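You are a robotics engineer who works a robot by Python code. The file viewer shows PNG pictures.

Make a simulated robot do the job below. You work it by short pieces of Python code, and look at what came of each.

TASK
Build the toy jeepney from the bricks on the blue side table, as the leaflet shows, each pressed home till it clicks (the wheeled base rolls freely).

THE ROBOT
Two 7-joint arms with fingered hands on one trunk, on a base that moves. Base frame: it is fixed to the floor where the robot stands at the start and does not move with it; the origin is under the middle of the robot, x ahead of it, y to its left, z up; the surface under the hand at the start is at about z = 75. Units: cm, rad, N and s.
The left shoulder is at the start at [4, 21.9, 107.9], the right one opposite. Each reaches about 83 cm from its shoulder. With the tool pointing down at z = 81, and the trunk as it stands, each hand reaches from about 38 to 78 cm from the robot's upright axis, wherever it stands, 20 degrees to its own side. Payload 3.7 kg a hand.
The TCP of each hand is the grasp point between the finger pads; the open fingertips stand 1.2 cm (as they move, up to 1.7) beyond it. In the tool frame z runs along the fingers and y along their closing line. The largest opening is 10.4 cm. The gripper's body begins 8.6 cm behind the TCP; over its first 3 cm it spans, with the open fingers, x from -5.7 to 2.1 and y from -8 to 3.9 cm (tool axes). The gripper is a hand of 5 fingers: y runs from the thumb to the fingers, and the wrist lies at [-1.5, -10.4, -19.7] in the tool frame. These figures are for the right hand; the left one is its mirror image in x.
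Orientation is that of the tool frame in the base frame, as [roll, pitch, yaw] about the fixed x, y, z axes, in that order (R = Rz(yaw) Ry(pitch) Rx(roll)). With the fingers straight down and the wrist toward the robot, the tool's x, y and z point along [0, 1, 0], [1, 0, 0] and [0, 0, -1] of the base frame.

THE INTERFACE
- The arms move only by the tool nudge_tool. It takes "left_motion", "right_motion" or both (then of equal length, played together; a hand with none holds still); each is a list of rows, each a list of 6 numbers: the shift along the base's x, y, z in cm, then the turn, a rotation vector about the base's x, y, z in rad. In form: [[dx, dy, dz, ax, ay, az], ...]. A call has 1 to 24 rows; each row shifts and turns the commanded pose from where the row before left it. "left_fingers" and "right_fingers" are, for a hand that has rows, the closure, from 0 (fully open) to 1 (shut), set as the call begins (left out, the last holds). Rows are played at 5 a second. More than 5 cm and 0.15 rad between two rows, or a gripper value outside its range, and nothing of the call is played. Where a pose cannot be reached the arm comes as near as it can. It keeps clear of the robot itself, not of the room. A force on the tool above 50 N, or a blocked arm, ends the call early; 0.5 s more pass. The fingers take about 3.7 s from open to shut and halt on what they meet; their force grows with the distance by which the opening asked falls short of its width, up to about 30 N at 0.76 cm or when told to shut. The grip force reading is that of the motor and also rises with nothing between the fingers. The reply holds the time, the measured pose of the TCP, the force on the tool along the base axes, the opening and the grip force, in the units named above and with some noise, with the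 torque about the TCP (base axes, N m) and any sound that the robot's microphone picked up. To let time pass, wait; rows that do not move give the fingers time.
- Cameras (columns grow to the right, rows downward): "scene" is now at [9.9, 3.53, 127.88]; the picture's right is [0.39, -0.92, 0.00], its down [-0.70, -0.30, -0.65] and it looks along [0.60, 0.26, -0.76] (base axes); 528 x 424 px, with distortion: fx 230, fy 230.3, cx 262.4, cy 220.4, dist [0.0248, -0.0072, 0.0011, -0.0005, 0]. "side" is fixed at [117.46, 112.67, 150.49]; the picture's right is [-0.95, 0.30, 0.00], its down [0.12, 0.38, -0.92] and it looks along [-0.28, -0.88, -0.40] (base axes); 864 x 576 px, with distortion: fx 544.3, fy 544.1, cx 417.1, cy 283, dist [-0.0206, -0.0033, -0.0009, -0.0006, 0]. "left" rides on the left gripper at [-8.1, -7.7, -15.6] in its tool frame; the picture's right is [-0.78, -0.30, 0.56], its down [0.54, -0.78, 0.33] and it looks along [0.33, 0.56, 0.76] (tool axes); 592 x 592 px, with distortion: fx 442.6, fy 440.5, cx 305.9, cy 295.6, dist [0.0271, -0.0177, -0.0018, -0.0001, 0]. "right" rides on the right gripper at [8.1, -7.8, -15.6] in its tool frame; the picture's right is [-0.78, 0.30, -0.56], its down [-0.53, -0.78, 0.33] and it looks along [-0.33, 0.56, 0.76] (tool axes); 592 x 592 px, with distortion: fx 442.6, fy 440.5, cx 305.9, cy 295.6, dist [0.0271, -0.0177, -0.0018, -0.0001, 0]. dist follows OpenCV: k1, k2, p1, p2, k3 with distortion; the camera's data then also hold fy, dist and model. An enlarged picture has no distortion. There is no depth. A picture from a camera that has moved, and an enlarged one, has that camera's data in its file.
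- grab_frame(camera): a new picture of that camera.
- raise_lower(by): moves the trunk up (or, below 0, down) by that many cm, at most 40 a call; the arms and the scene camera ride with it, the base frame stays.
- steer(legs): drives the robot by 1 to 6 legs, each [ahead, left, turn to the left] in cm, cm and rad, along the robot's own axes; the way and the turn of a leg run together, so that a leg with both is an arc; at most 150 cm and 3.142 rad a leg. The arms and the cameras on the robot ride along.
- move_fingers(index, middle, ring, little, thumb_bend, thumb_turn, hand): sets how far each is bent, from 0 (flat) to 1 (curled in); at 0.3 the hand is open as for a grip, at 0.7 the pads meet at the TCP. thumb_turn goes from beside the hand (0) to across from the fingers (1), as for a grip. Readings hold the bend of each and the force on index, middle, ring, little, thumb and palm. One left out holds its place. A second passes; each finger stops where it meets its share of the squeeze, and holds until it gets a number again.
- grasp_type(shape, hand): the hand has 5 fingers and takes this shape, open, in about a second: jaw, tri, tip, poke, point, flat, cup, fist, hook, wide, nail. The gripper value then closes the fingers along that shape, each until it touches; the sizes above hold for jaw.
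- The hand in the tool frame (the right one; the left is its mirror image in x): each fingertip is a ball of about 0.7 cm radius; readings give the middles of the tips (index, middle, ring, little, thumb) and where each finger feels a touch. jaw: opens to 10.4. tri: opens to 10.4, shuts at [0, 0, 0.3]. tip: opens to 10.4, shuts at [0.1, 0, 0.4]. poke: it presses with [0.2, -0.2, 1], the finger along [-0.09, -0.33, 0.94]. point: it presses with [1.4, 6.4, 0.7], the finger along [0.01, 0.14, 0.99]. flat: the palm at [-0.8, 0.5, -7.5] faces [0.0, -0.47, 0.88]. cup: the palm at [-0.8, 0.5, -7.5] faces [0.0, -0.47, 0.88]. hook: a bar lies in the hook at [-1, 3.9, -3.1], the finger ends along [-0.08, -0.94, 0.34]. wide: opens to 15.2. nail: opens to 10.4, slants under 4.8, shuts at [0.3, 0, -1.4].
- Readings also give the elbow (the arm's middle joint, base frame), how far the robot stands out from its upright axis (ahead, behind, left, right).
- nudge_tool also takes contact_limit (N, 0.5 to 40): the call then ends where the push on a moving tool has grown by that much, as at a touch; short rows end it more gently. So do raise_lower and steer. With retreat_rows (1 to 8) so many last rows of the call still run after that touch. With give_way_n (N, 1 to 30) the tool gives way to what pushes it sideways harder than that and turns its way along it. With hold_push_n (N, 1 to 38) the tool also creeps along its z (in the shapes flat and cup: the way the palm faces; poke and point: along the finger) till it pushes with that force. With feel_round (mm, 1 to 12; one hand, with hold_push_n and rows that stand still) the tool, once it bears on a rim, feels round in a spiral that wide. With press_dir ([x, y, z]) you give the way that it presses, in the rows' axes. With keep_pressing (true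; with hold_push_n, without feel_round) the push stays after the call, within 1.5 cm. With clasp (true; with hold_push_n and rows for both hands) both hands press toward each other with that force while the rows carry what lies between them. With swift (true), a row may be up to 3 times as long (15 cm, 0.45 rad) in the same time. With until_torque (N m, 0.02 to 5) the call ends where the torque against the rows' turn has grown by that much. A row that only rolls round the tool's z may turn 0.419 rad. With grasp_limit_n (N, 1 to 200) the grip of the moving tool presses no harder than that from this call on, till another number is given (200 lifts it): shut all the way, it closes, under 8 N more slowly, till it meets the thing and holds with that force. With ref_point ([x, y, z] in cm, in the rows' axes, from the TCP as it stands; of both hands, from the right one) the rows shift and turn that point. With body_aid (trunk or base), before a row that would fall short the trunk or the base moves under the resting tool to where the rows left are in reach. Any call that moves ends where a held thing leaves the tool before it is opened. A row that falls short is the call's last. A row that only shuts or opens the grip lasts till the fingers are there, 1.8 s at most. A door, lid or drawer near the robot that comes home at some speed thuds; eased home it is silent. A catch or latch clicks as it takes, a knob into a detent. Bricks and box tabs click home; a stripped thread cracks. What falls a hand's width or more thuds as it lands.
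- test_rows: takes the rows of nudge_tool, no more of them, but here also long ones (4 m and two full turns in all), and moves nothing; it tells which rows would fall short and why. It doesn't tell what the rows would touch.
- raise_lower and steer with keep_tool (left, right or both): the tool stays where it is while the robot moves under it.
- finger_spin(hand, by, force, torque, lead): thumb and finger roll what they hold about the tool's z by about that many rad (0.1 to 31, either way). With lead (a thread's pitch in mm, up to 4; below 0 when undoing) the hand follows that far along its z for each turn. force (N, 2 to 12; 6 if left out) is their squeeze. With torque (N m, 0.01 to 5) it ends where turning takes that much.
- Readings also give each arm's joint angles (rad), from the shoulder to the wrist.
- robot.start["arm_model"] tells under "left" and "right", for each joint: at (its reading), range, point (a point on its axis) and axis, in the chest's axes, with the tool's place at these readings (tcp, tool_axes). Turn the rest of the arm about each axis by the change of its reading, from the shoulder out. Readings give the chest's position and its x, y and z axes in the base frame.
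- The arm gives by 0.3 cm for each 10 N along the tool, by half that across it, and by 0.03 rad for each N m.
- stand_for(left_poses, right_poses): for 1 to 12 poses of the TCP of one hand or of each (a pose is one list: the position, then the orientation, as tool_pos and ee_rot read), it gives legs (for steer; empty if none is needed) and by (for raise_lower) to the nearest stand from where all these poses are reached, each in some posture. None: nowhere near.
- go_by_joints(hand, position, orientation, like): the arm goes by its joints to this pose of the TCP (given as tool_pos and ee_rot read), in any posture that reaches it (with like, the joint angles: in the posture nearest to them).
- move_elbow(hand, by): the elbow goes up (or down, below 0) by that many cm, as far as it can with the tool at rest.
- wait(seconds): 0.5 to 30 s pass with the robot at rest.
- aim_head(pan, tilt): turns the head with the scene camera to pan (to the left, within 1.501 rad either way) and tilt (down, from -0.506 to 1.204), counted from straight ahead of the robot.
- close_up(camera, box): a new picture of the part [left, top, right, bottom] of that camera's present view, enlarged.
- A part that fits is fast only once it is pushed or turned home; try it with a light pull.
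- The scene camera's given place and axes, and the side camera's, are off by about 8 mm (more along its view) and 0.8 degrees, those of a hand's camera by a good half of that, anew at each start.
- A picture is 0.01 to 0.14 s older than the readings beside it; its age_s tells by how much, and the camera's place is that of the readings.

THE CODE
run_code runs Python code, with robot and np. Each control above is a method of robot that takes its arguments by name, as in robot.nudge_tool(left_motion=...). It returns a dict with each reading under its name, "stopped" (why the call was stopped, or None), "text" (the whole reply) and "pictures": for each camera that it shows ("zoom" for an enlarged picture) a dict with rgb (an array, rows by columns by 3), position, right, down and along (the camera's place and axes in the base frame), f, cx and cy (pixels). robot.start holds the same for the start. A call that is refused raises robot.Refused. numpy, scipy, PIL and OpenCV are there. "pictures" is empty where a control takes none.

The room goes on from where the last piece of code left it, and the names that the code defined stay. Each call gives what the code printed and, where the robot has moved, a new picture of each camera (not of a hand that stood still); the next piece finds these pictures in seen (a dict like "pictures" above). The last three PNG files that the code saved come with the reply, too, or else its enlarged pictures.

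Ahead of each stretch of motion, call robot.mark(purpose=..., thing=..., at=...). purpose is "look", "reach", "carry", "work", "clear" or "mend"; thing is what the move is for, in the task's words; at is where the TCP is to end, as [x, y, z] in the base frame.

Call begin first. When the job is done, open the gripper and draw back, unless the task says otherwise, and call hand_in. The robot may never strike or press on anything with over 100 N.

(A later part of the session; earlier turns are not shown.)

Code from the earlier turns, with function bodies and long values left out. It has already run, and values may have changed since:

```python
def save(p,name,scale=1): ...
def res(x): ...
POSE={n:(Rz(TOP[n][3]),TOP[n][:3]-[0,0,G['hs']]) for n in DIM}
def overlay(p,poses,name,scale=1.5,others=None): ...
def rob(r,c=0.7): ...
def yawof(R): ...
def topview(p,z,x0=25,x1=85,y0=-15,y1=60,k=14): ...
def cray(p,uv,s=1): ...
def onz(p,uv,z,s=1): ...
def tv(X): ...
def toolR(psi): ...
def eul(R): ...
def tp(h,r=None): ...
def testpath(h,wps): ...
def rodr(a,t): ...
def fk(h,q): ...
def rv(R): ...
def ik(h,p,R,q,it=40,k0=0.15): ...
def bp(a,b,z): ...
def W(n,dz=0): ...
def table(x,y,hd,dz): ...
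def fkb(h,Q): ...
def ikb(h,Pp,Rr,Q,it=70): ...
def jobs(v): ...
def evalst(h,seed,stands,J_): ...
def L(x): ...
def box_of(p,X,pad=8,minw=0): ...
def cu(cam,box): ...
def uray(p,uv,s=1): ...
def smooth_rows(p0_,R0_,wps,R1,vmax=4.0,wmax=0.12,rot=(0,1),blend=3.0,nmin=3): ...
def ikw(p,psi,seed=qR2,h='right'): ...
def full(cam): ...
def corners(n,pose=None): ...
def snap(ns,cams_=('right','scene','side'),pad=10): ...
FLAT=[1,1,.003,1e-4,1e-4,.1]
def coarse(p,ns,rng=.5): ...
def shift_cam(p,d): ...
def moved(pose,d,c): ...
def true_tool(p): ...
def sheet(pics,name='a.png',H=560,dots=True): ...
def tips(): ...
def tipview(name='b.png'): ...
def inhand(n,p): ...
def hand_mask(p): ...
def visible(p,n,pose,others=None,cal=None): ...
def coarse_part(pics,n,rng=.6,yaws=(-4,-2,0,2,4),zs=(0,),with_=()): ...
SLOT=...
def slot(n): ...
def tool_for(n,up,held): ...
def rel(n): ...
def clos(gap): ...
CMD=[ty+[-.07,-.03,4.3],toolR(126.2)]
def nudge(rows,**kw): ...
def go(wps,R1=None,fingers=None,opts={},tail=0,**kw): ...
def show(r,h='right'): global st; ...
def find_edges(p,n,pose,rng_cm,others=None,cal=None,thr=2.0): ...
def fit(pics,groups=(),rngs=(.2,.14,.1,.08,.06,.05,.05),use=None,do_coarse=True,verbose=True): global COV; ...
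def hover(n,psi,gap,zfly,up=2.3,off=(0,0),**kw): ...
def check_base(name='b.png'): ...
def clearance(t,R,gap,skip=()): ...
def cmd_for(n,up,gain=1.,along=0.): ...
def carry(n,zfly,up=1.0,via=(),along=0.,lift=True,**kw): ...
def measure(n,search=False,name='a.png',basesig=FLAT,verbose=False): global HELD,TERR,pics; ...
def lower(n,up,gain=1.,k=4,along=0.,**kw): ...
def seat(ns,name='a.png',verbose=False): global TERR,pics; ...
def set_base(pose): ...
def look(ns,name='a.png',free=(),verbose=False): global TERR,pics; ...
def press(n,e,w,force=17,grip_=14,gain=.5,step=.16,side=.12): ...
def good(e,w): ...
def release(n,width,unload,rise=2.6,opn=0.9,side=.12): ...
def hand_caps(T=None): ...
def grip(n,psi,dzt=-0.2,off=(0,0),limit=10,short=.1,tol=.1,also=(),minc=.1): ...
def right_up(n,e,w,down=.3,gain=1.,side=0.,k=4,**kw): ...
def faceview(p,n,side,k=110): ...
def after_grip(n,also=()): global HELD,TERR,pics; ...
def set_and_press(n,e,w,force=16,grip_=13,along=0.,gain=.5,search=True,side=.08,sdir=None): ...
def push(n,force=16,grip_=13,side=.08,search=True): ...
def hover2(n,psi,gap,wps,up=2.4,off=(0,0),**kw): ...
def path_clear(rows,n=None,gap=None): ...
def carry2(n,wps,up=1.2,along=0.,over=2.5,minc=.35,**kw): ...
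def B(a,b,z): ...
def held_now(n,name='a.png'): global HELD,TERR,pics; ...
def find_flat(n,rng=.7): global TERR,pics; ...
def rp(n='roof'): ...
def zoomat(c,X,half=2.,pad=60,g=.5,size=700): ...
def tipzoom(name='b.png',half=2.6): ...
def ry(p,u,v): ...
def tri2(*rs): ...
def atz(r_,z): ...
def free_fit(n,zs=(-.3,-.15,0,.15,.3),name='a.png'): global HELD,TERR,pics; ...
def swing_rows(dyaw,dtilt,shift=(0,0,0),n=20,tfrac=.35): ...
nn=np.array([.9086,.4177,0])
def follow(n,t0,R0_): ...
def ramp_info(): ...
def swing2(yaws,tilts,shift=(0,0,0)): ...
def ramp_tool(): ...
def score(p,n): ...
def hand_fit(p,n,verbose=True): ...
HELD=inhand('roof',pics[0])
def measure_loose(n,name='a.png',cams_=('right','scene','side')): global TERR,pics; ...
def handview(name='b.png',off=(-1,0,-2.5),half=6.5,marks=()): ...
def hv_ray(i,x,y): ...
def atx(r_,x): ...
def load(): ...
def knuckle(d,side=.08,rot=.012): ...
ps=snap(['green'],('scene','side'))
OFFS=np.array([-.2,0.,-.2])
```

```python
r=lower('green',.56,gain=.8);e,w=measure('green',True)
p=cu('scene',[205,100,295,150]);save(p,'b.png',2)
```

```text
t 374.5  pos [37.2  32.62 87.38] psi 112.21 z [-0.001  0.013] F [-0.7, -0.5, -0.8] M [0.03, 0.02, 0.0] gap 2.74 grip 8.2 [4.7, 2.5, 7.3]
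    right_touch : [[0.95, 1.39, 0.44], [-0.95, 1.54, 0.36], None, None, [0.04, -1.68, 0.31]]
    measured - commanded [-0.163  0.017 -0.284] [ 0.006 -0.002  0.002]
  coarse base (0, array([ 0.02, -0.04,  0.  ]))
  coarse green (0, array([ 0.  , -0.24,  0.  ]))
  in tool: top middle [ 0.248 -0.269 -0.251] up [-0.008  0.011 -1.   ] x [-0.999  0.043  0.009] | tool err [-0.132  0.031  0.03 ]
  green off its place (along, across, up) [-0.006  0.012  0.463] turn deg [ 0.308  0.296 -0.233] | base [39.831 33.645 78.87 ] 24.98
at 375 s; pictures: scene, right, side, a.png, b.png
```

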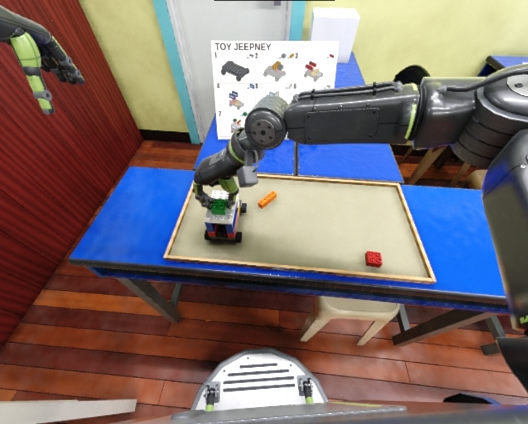

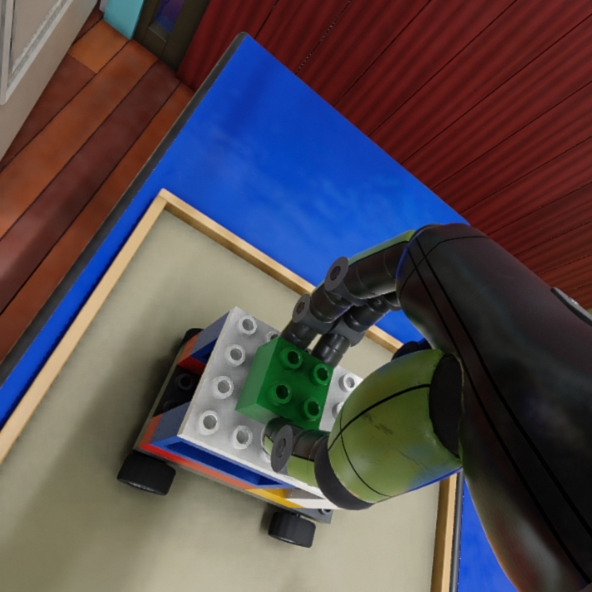

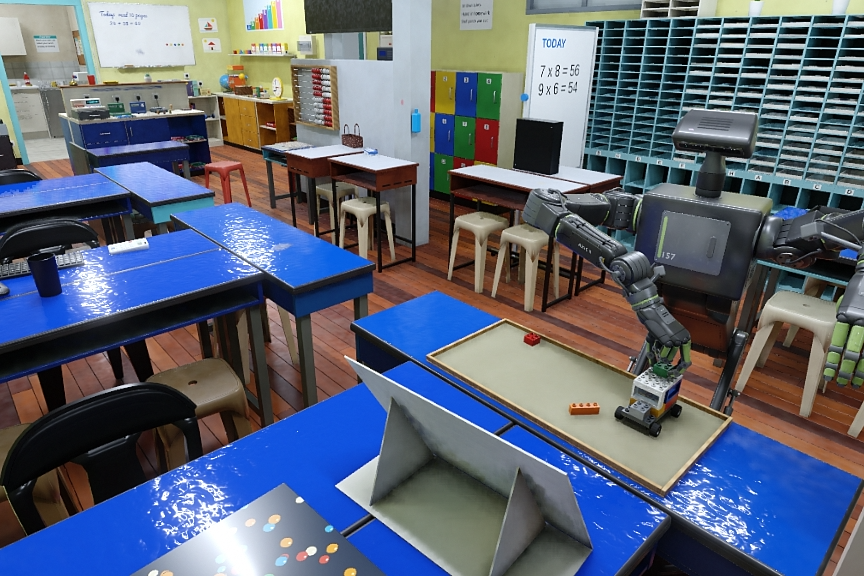

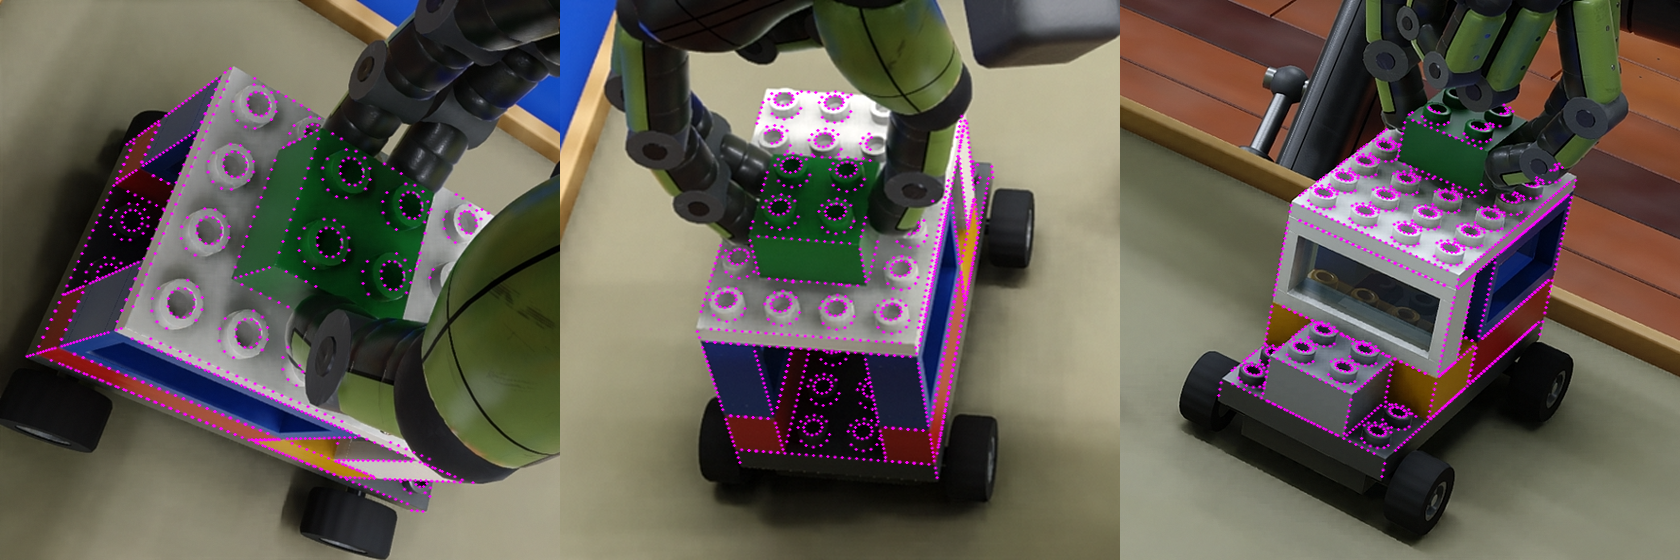

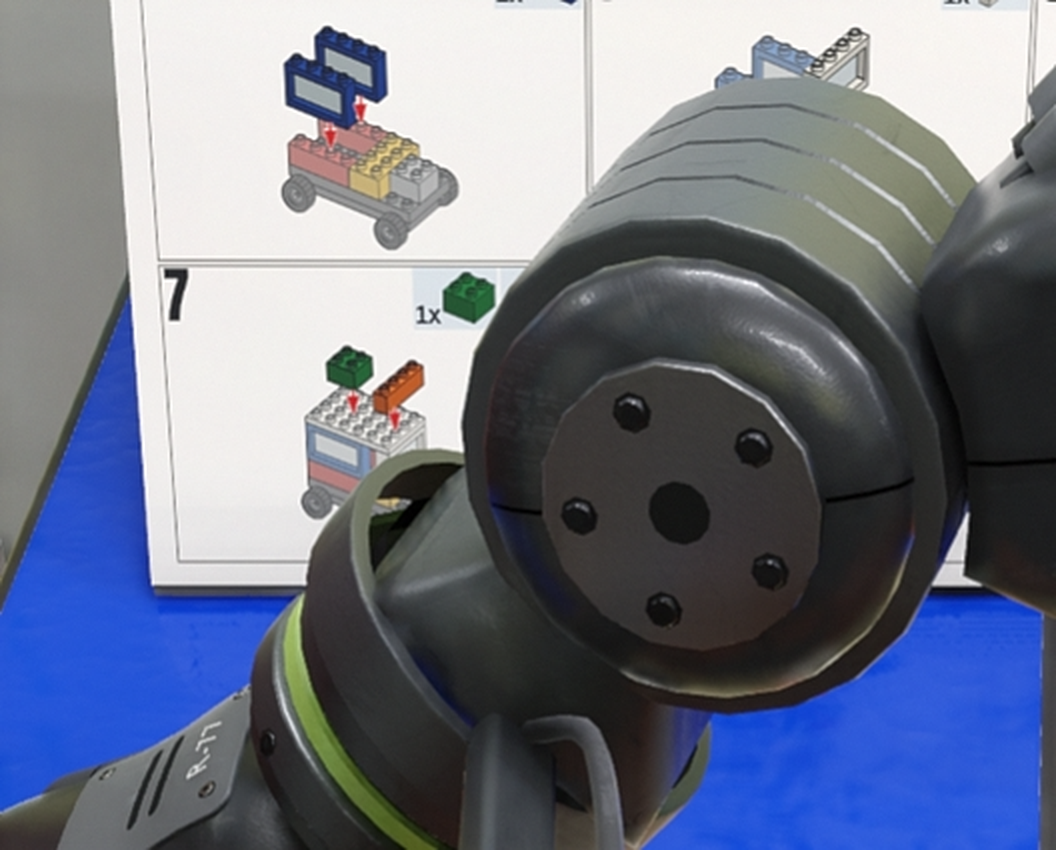

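```python
e,w=set_and_press('green',e*[0,0,1],w,force=16,grip_=13,gain=0);tips()
```

```text
t 375.3  pos [37.28 32.51 87.34] psi 112.21 z [0.    0.015] F [0.5, 0.1, 2.1] M [-0.01, 0.01, 0.01] gap 2.75 grip 7.5 [4.8, 2.6, 7.5]
    right_touch : [[0.88, 1.41, 0.36], [-1.0, 1.53, 0.25], None, None, [0.0, -1.74, 0.26]]
    measured - commanded [-0.083 -0.093 -0.061] [ 0.008 -0.003  0.002]
  coarse base (0, array([-0.04, -0.04,  0.  ]))
  coarse green (0, array([-0.12,  0.18,  0.  ]))
  in tool: top middle [ 0.329 -0.087 -0.306] up [-0.012  0.009 -1.   ] x [-0.999  0.05   0.013] | tool err [-0.067 -0.007 -0.081]
  green off its place (along, across, up) [0.003 0.003 0.369] turn deg [0.35  0.392 0.121] | base [39.817 33.638 78.87 ] 24.98
t 377.3  pos [37.34 32.64 86.87] psi 112.15 z [0.002 0.011] F [0.38, -0.59, 14.6] M [0.0, 0.04, 0.03] gap 2.73 grip 12.8 [8.4, 5.6, 15.4]
    right_touch : [[0.83, 1.46, 0.44], [-0.93, 1.48, 0.35], None, None, [-0.04, -1.83, 0.38]]
    heard : click
    measured - commanded [-0.06   0.128  0.701] [ 0.012 -0.001  0.001]
  coarse base (0, array([0.08, 0.02, 0.  ]))
  coarse green (0, array([ 0.06, -0.06, -0.15]))
  in tool: top middle [ 0.318 -0.188 -0.242] up [-0.008  0.009 -1.   ] x [-0.999  0.05   0.008] | tool err [-0.117 -0.017  0.104]
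  green off its place (along, across, up) [0.001 0.    0.02 ] turn deg [0.151 0.149 0.086] | base [39.886 33.672 78.869] 24.97
   tips [[0.77, 1.91, 0.45], [-0.8, 1.99, 0.34], [0.01, -2.22, 0.26]] [0.61, 0.61, 1.0, 1.0, 0.59, 1.0]
at 377 s; pictures: scene, right, side, a.png
```

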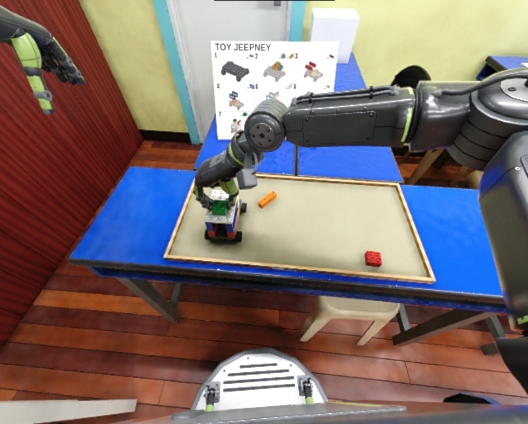

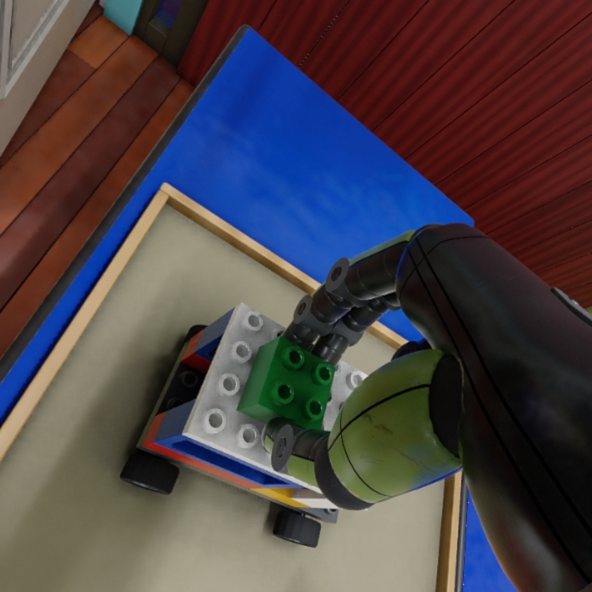

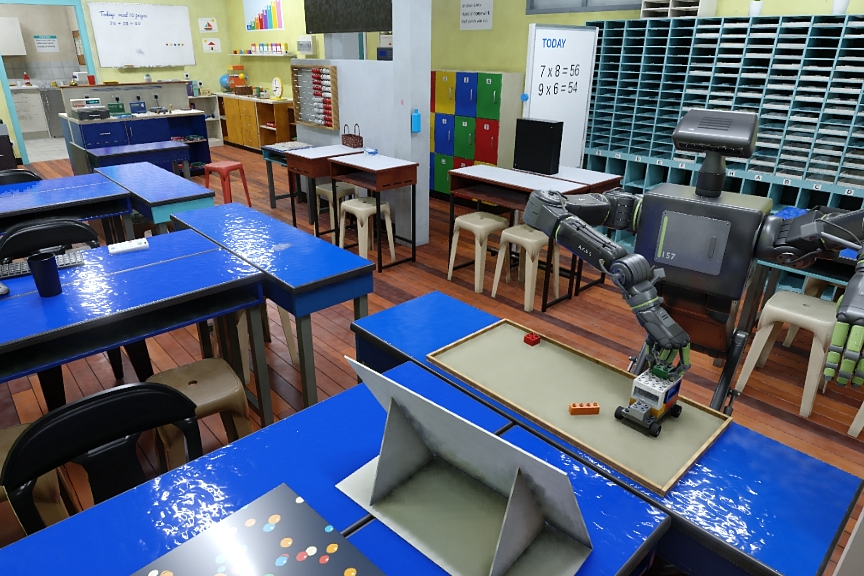

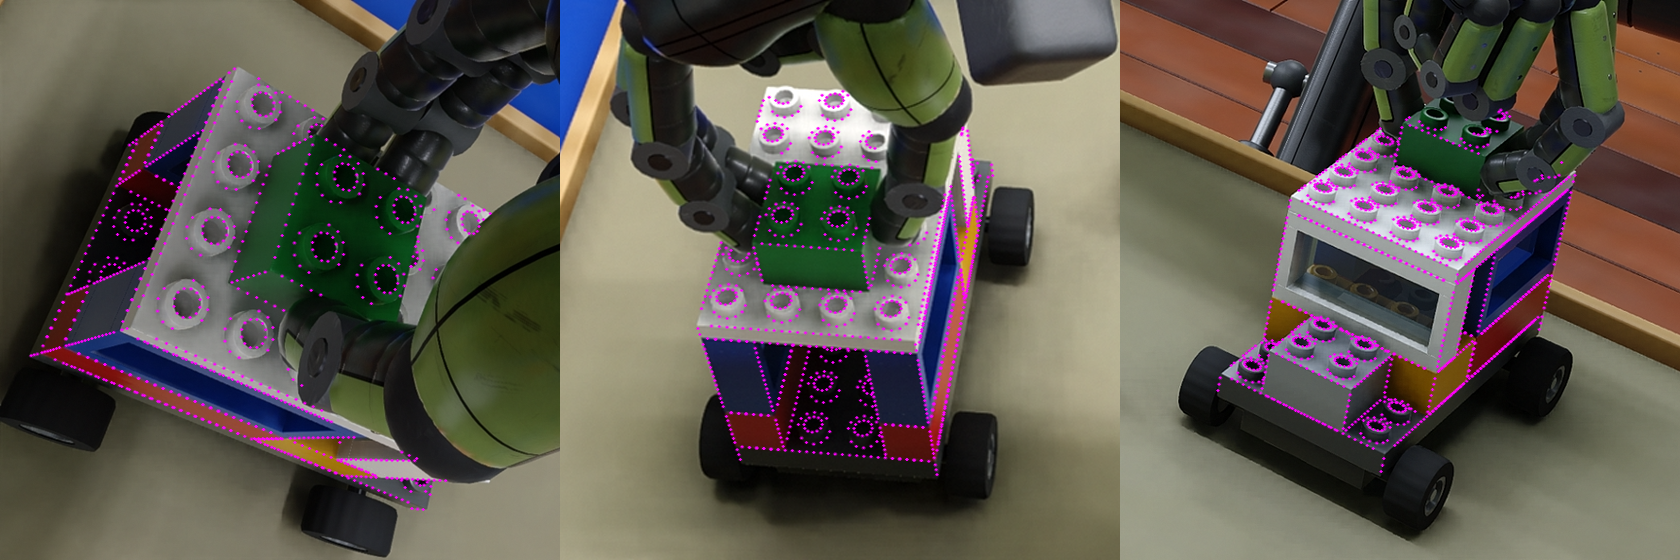

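```python
r=release('green',3.2,.9,rise=2.6,opn=.9,side=.08)
check_base()
R1=toolR(76);t=POSE['orange'][1]-OFFS;wps=[np.array([46,30,89.6]),t+[-.3,.1,6]]
print(path_clear(smooth_rows(CMD[0],CMD[1],[*wps,t+[0,0,2.4]],R1,vmax=2.6,rot=(.04,.94))))
```

```text
t 378.2  pos [37.23 32.67 86.93] psi 112.15 z [0.001 0.002] F [0.4, -0.4, 1.5] M [0.06, 0.02, 0.01] gap 2.69 grip 12.3 [7.3, 4.8, 12.4]
    right_touch : [[0.87, 1.36, 0.38], [-0.92, 1.48, 0.27], None, None, [0.03, -1.64, 0.26]]
    measured - commanded [-0.17   0.086 -0.139] [ 0.003 -0.001  0.001]
t 381.1  pos [37.15 32.42 89.56] psi 112.15 z [0.002 0.   ] F [0.2, 0.0, -0.2] M [0.03, 0.03, 0.0] gap 4.15 grip 0.1 [0.0, 0.0, 0.0]
    measured - commanded [-0.25  -0.164 -0.109] [ 0.001 -0.001  0.001]
  coarse base (0, array([-0.1 , -0.04,  0.  ]))
  base [39.797 33.63  78.869] 24.9733221190526
{'hand-green': (0.88, 2)}
at 381 s; pictures: scene, right, side, b.png
```

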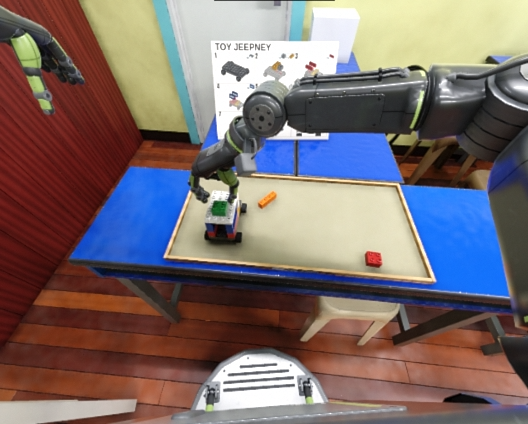

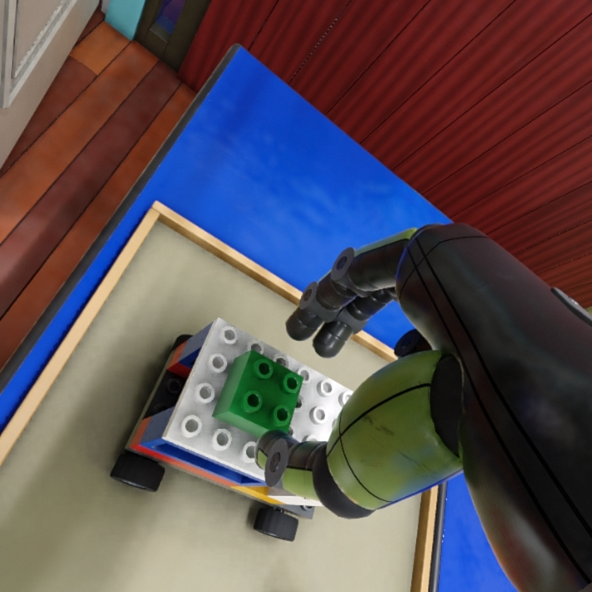

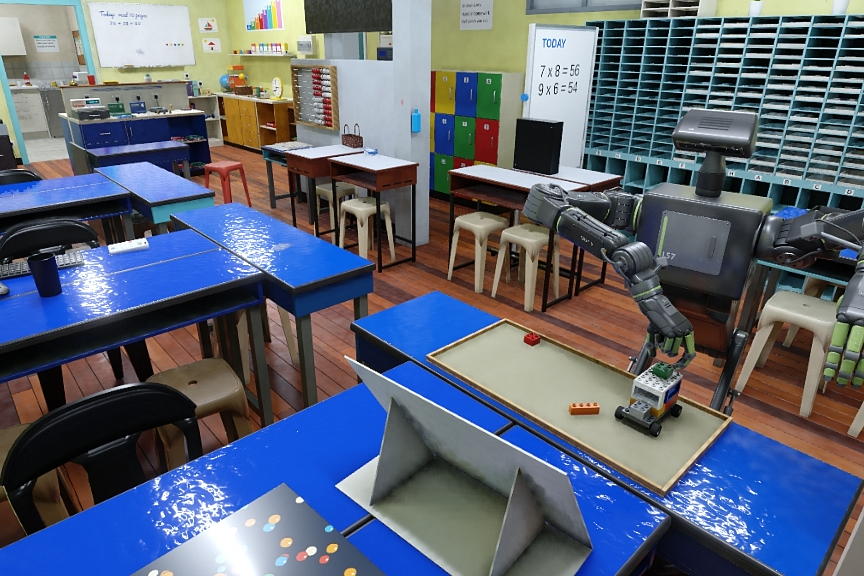

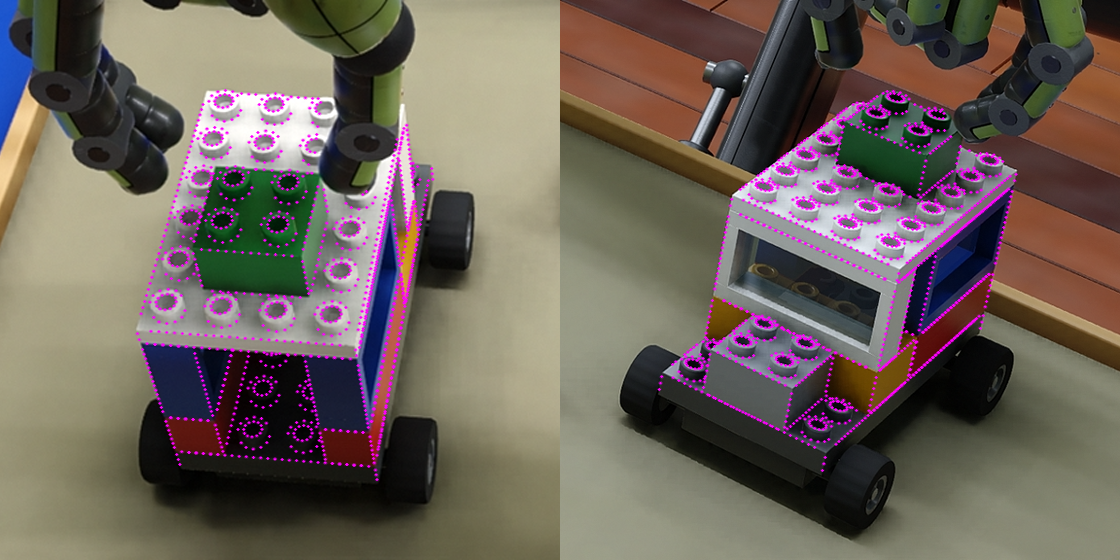

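```python
wps=[np.array([45.5,30.3,90.4]),t+[-.3,.1,6]]
r=hover2('orange',76,2.9,wps,up=2.3,vmax=2.8)
tips();find_flat('orange',.3)
```

```text
t 383.8  pos [52.5  28.03 80.01] psi 76.22 z [ 0.004 -0.002] F [0.3, -0.1, 0.3] M [0.03, 0.0, 0.0] gap 2.71 grip 0.0 [0.0, 0.0, 0.1]
    measured - commanded [-0.099 -0.002 -0.073] [-0.002 -0.004  0.004]
   tips [[0.82, 2.07, 0.42], [-0.87, 2.08, 0.42], [0.06, -2.22, 0.26]] [0.59, 0.59, 0.95, 0.96, 0.59, 1.0]
  coarse orange (0, array([0.06, 0.  , 0.  ]))
  orange [52.395 28.043 77.584] -14.025593145285873 tool err [-0.109  0.033 -0.063]
at 384 s; pictures: scene, right, side, a.png
```

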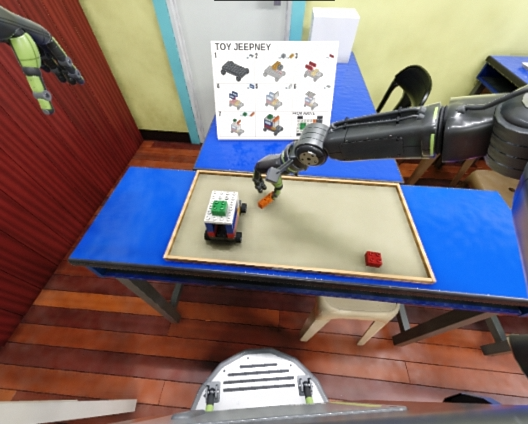

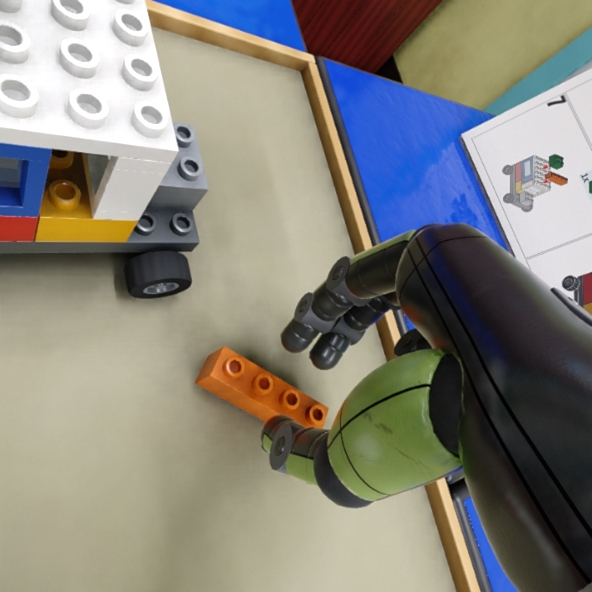

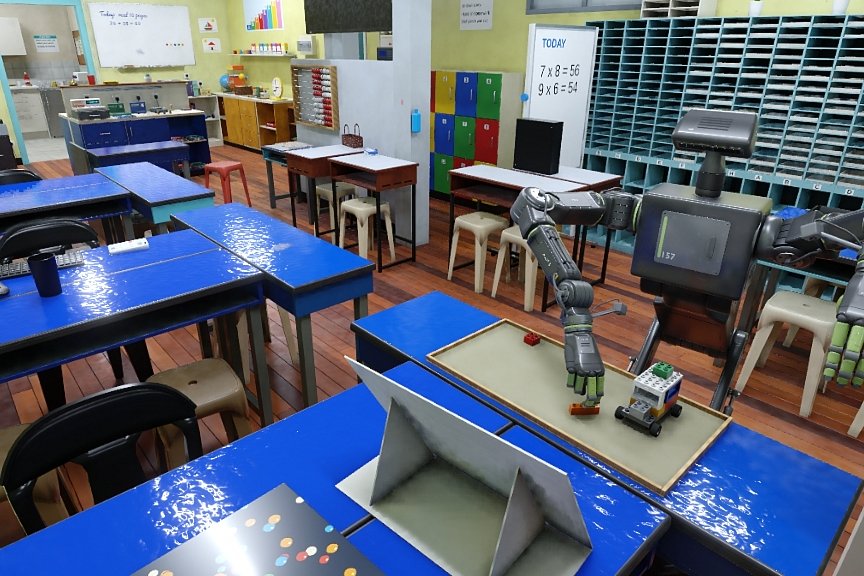

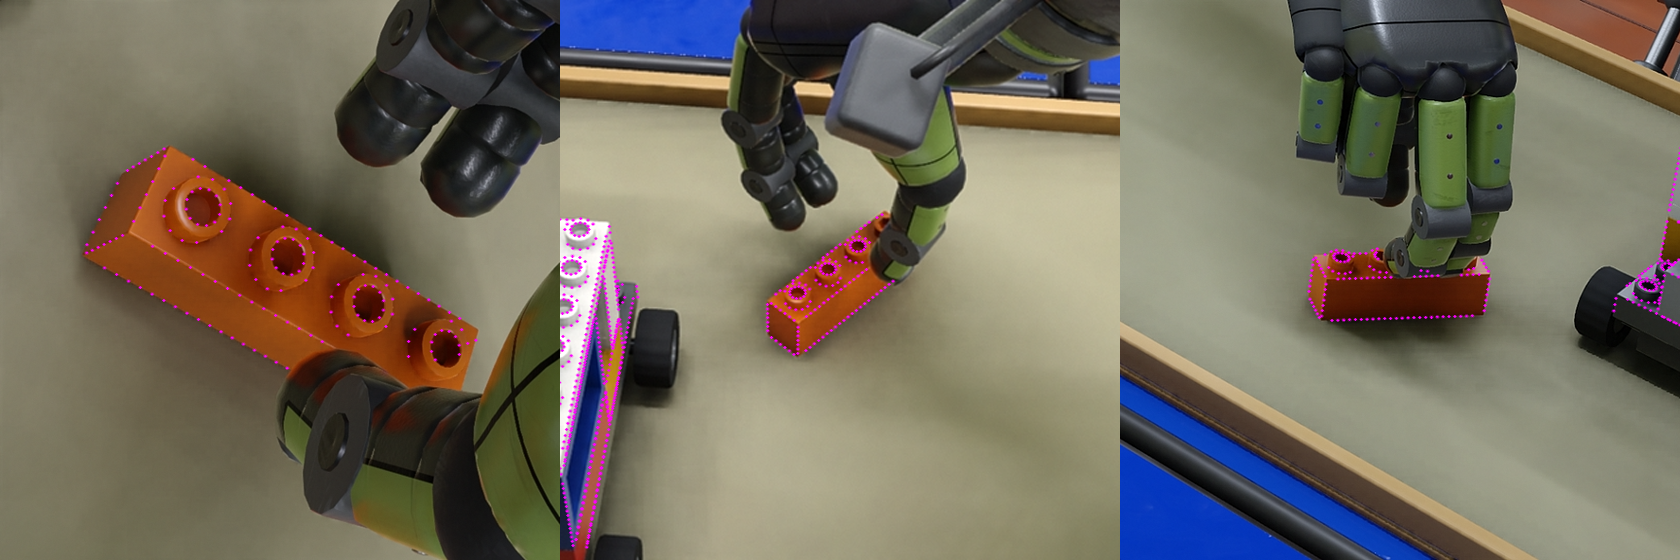

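```python
r=grip('orange',76,dzt=-.22,limit=8,short=.0,tol=.12)
```

```text
clearance {'orange': (0.53, 10)}
t 385.1  pos [52.46 27.92 77.38] psi 76.33 z [ 0.004 -0.002] F [0.0, -0.7, -0.1] M [0.0, -0.04, -0.01] gap 2.71 grip 0.1 [0.0, 0.0, 0.0]
    measured - commanded [-0.143 -0.092 -0.119] [-0.002 -0.004  0.006]
  tool err [-0.114 -0.028 -0.054] [-0.002  0.001  0.002] true - commanded [-0.257 -0.12  -0.173]
  left to go [0.049 0.151 0.037]
t 386.6  pos [52.47 27.9  77.38] psi 76.22 z [ 0.004 -0.002] F [0.12, -0.08, 0.25] M [0.01, 0.02, 0.0] gap 1.11 grip 7.8 [3.8, 3.3, 7.0]
    right_touch : [[0.77, 0.61, 0.43], [-0.9, 0.71, 0.41], None, None, [0.03, -0.8, 0.36]]
    measured - commanded [-0.133 -0.112 -0.119] [-0.002 -0.004  0.004]
   tips [[0.88, 1.03, 0.42], [-0.78, 1.23, 0.42], [-0.03, -1.52, 0.26]] [0.67, 0.66, 0.98, 0.99, 0.65, 1.0]
  coarse orange (4, array([-0.03, -0.27,  0.  ]))
  in tool: top middle [-0.011 -0.06  -0.28 ] up [ 0.002  0.004 -1.   ] x [-0.997  0.081 -0.002] | tool err [-0.113 -0.023 -0.027]
at 387 s; pictures: scene, right, side, a.png, c.png
```

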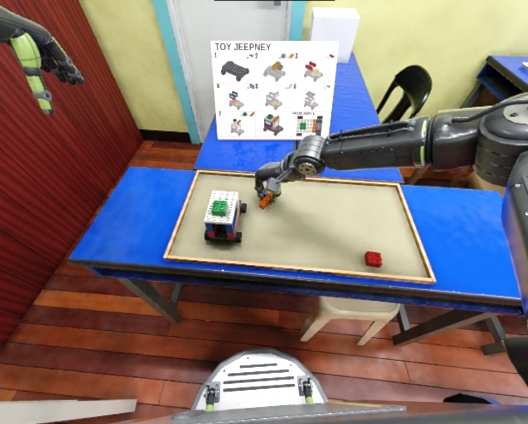

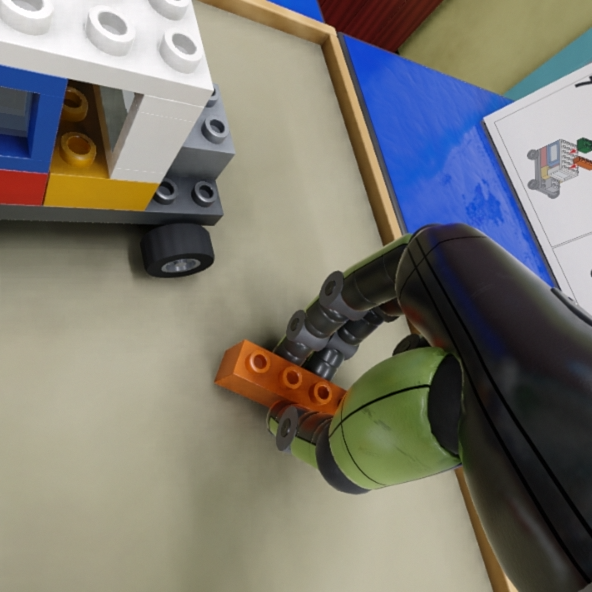

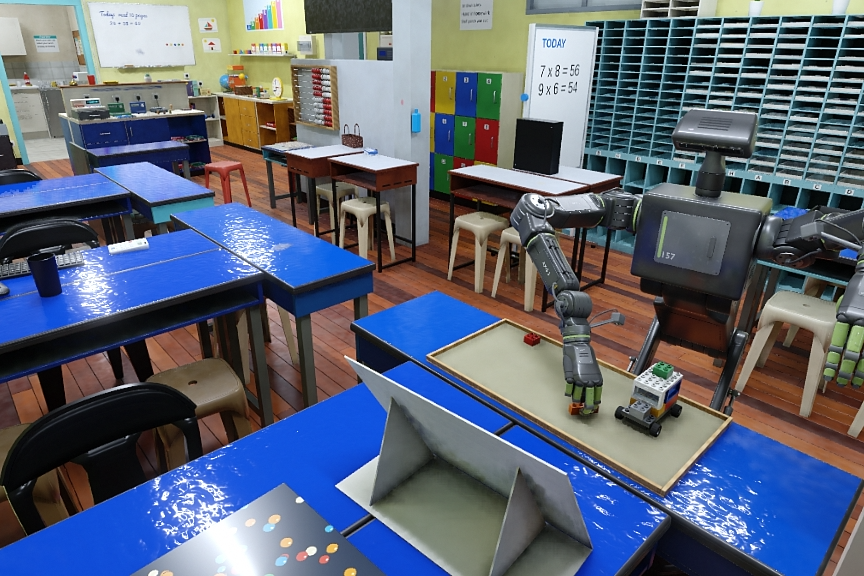

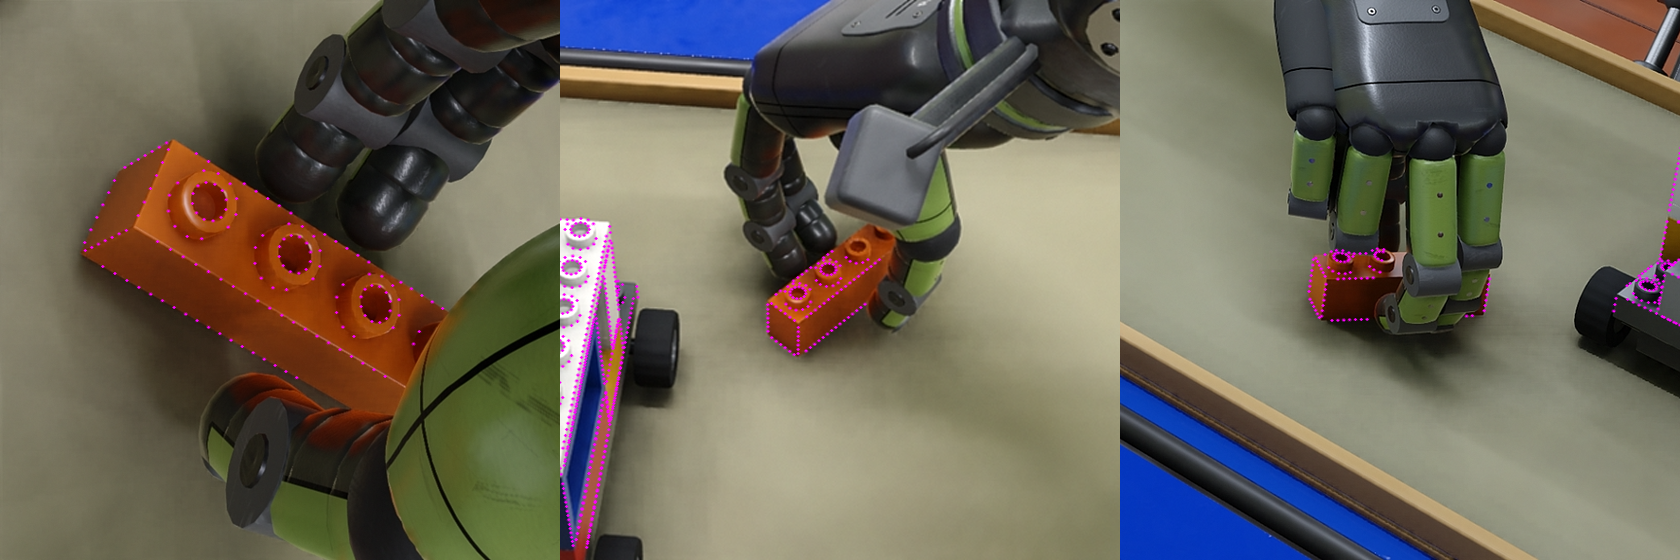

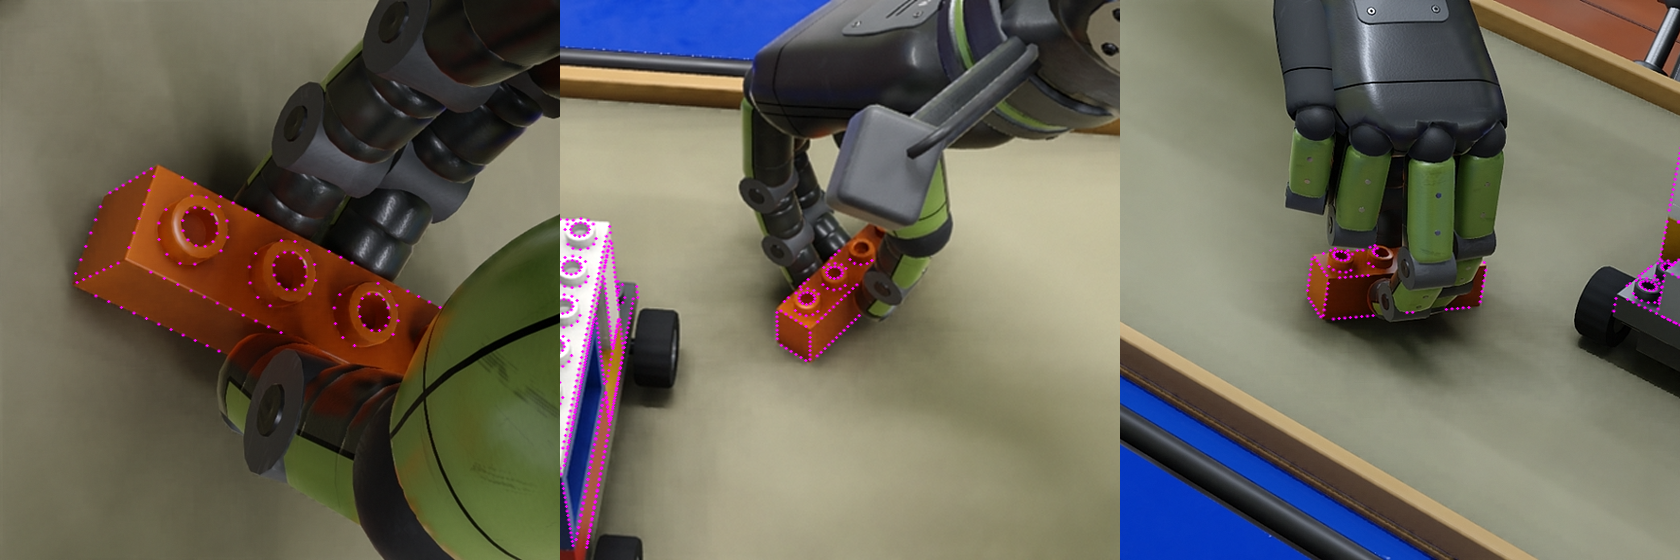

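```python
p=cu('scene',[250,98,338,150]);save(p,'b.png',2.5)
print(SLOT['orange'],yawof(tool_for('orange',0,HELD)[1])-90)
r=carry2('orange',[CMD[0]+[0,0,5],np.array([48.5,31.3,90.2])],up=1.1,over=2.2,vmax=2.6)
tips();e,w=measure('orange',True)
```

```text
(2.4, 0, 8.32, -90) 20.30537798118162
13 rows; way {'roof': (0.68, 12), 'hand-roof': (1.18, 12), 'ws': (1.32, 12)} place {'ws': (0.92, 10), 'roof': (0.08, 10), 'green': (1.24, 10)}
t 389.6  pos [42.18 34.86 88.11] psi 20.29 z [ 0.004 -0.001] F [-1.0, -0.2, 0.6] M [0.0, -0.03, 0.01] gap 1.04 grip 8.1 [4.6, 3.3, 7.8]
    right_touch : [[0.82, 0.63, 0.37], [-0.84, 0.66, 0.46], None, None, [0.13, -0.92, 0.3]]
    measured - commanded [-0.1    0.042 -0.043] [-0.006 -0.002  0.004]
   tips [[0.88, 1.03, 0.42], [-0.78, 1.23, 0.42], [0.11, -1.58, 0.25]] [0.67, 0.66, 1.0, 1.0, 0.65, 1.0]
  coarse base (0, array([0.02, 0.02, 0.  ]))
  coarse orange (0, array([-0.12,  0.  , -0.15]))
  in tool: top middle [ 0.021 -0.201 -0.211] up [ 0.006 -0.008 -1.   ] x [-0.997  0.071 -0.007] | tool err [-0.128 -0.075 -0.032]
  orange off its place (along, across, up) [-0.067  0.1    1.1  ] turn deg [-0.499 -0.771 -0.629] | base [39.804 33.648 78.871] 24.96
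at 390 s; pictures: scene, right, side, b.png, a.png
```

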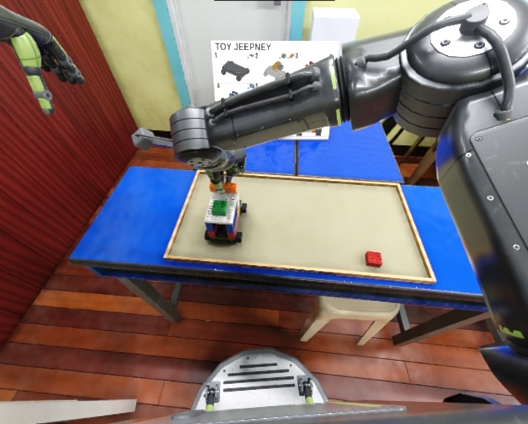

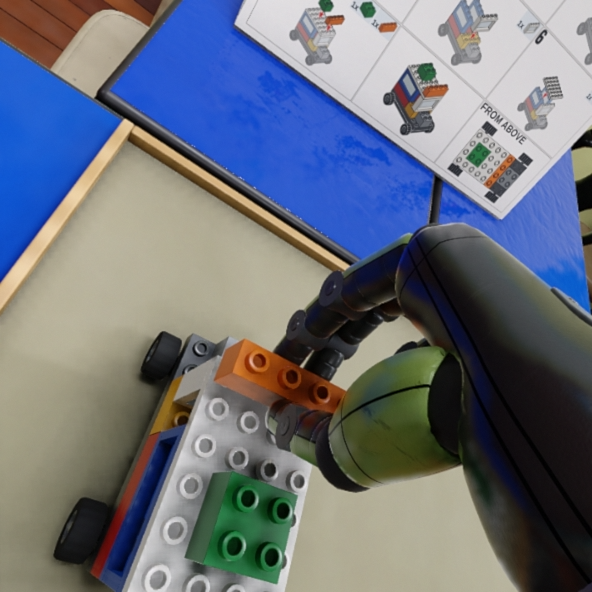

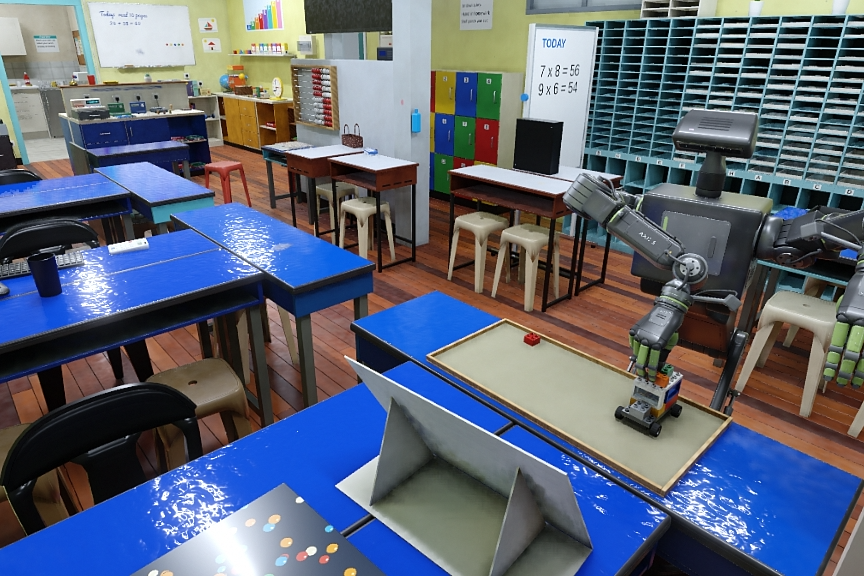

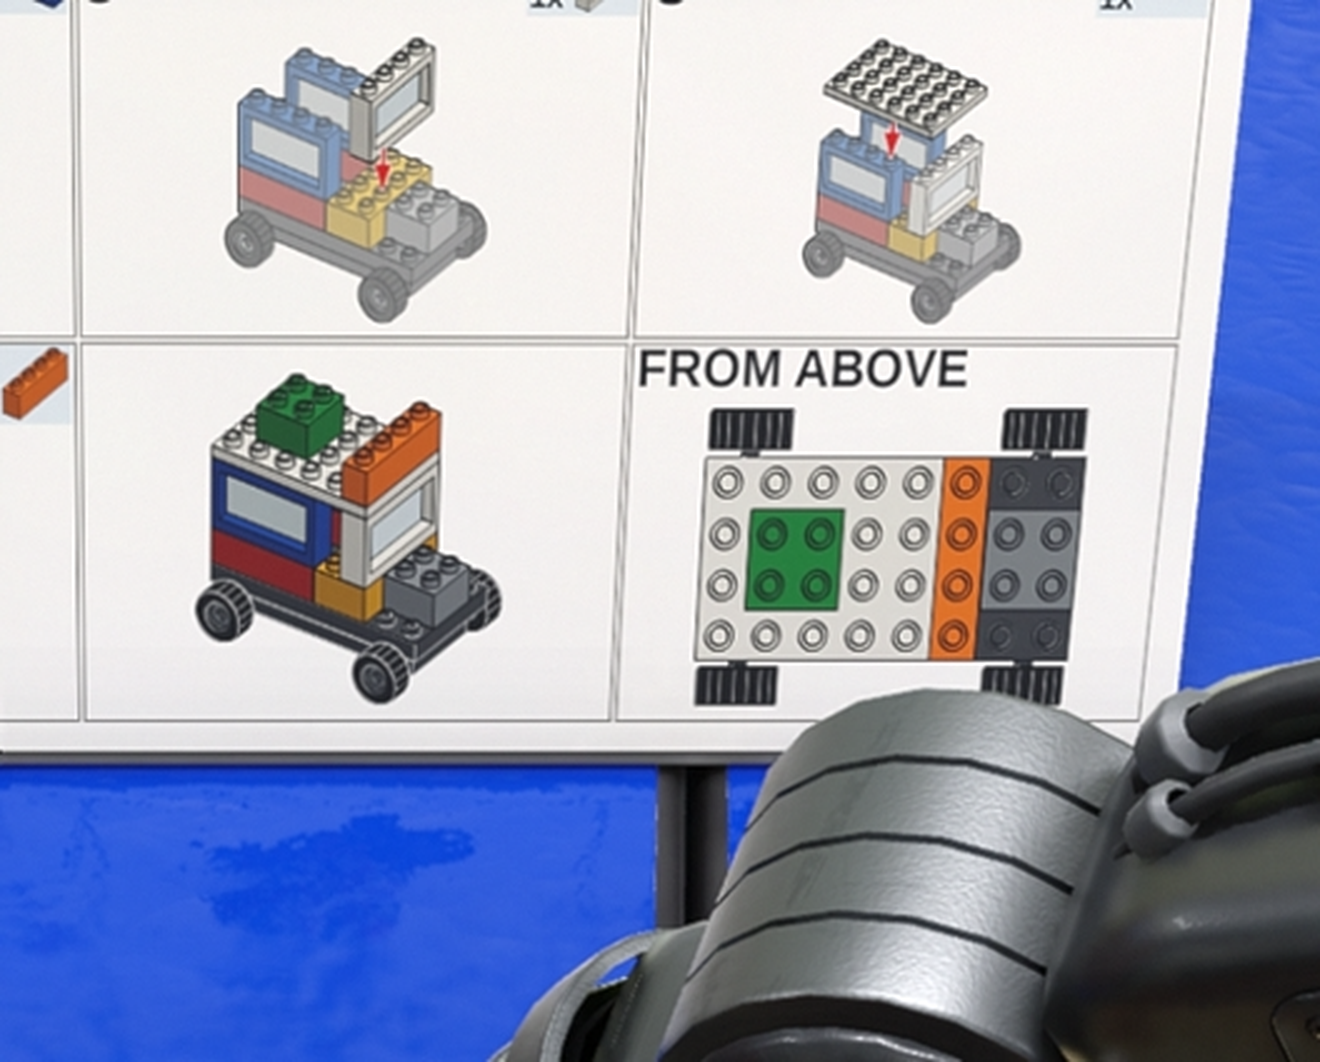

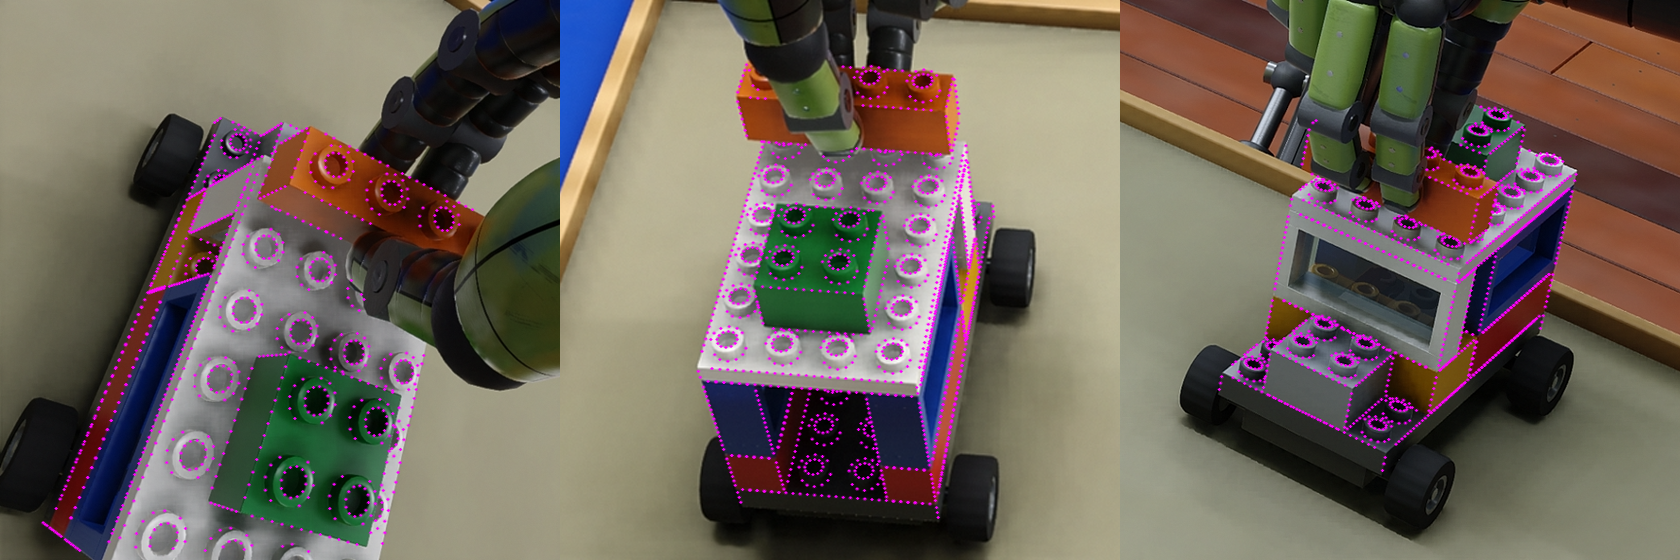

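```python
print(e,w)
lower('orange',.56,gain=.8); e,w=measure('orange',True)
```

```text
[-0.067  0.1    1.1  ] [-0.009 -0.013 -0.011]
t 390.7  pos [42.23 34.7  87.55] psi 20.41 z [-0.007  0.001] F [0.6, 0.4, 0.1] M [0.02, -0.04, -0.01] gap 1.04 grip 8.2 [4.5, 3.3, 7.8]
    right_touch : [[0.88, 0.59, 0.39], [-0.87, 0.7, 0.34], None, None, [0.09, -0.95, 0.34]]
    measured - commanded [-0.173 -0.054 -0.06 ] [-0.007 -0.003 -0.003]
  coarse base (0, array([ 0.02, -0.04,  0.  ]))
  coarse orange (0, array([0.06, 0.06, 0.  ]))
  in tool: top middle [ 0.08  -0.155 -0.28 ] up [ 0.006 -0.006 -1.   ] x [-0.998  0.067 -0.006] | tool err [-0.095 -0.049 -0.06 ]
  orange off its place (along, across, up) [-0.014  0.008  0.583] turn deg [-0.19  -0.108 -0.622] | base [39.802 33.647 78.872] 24.96
at 391 s; pictures: scene, right, side, a.png
```

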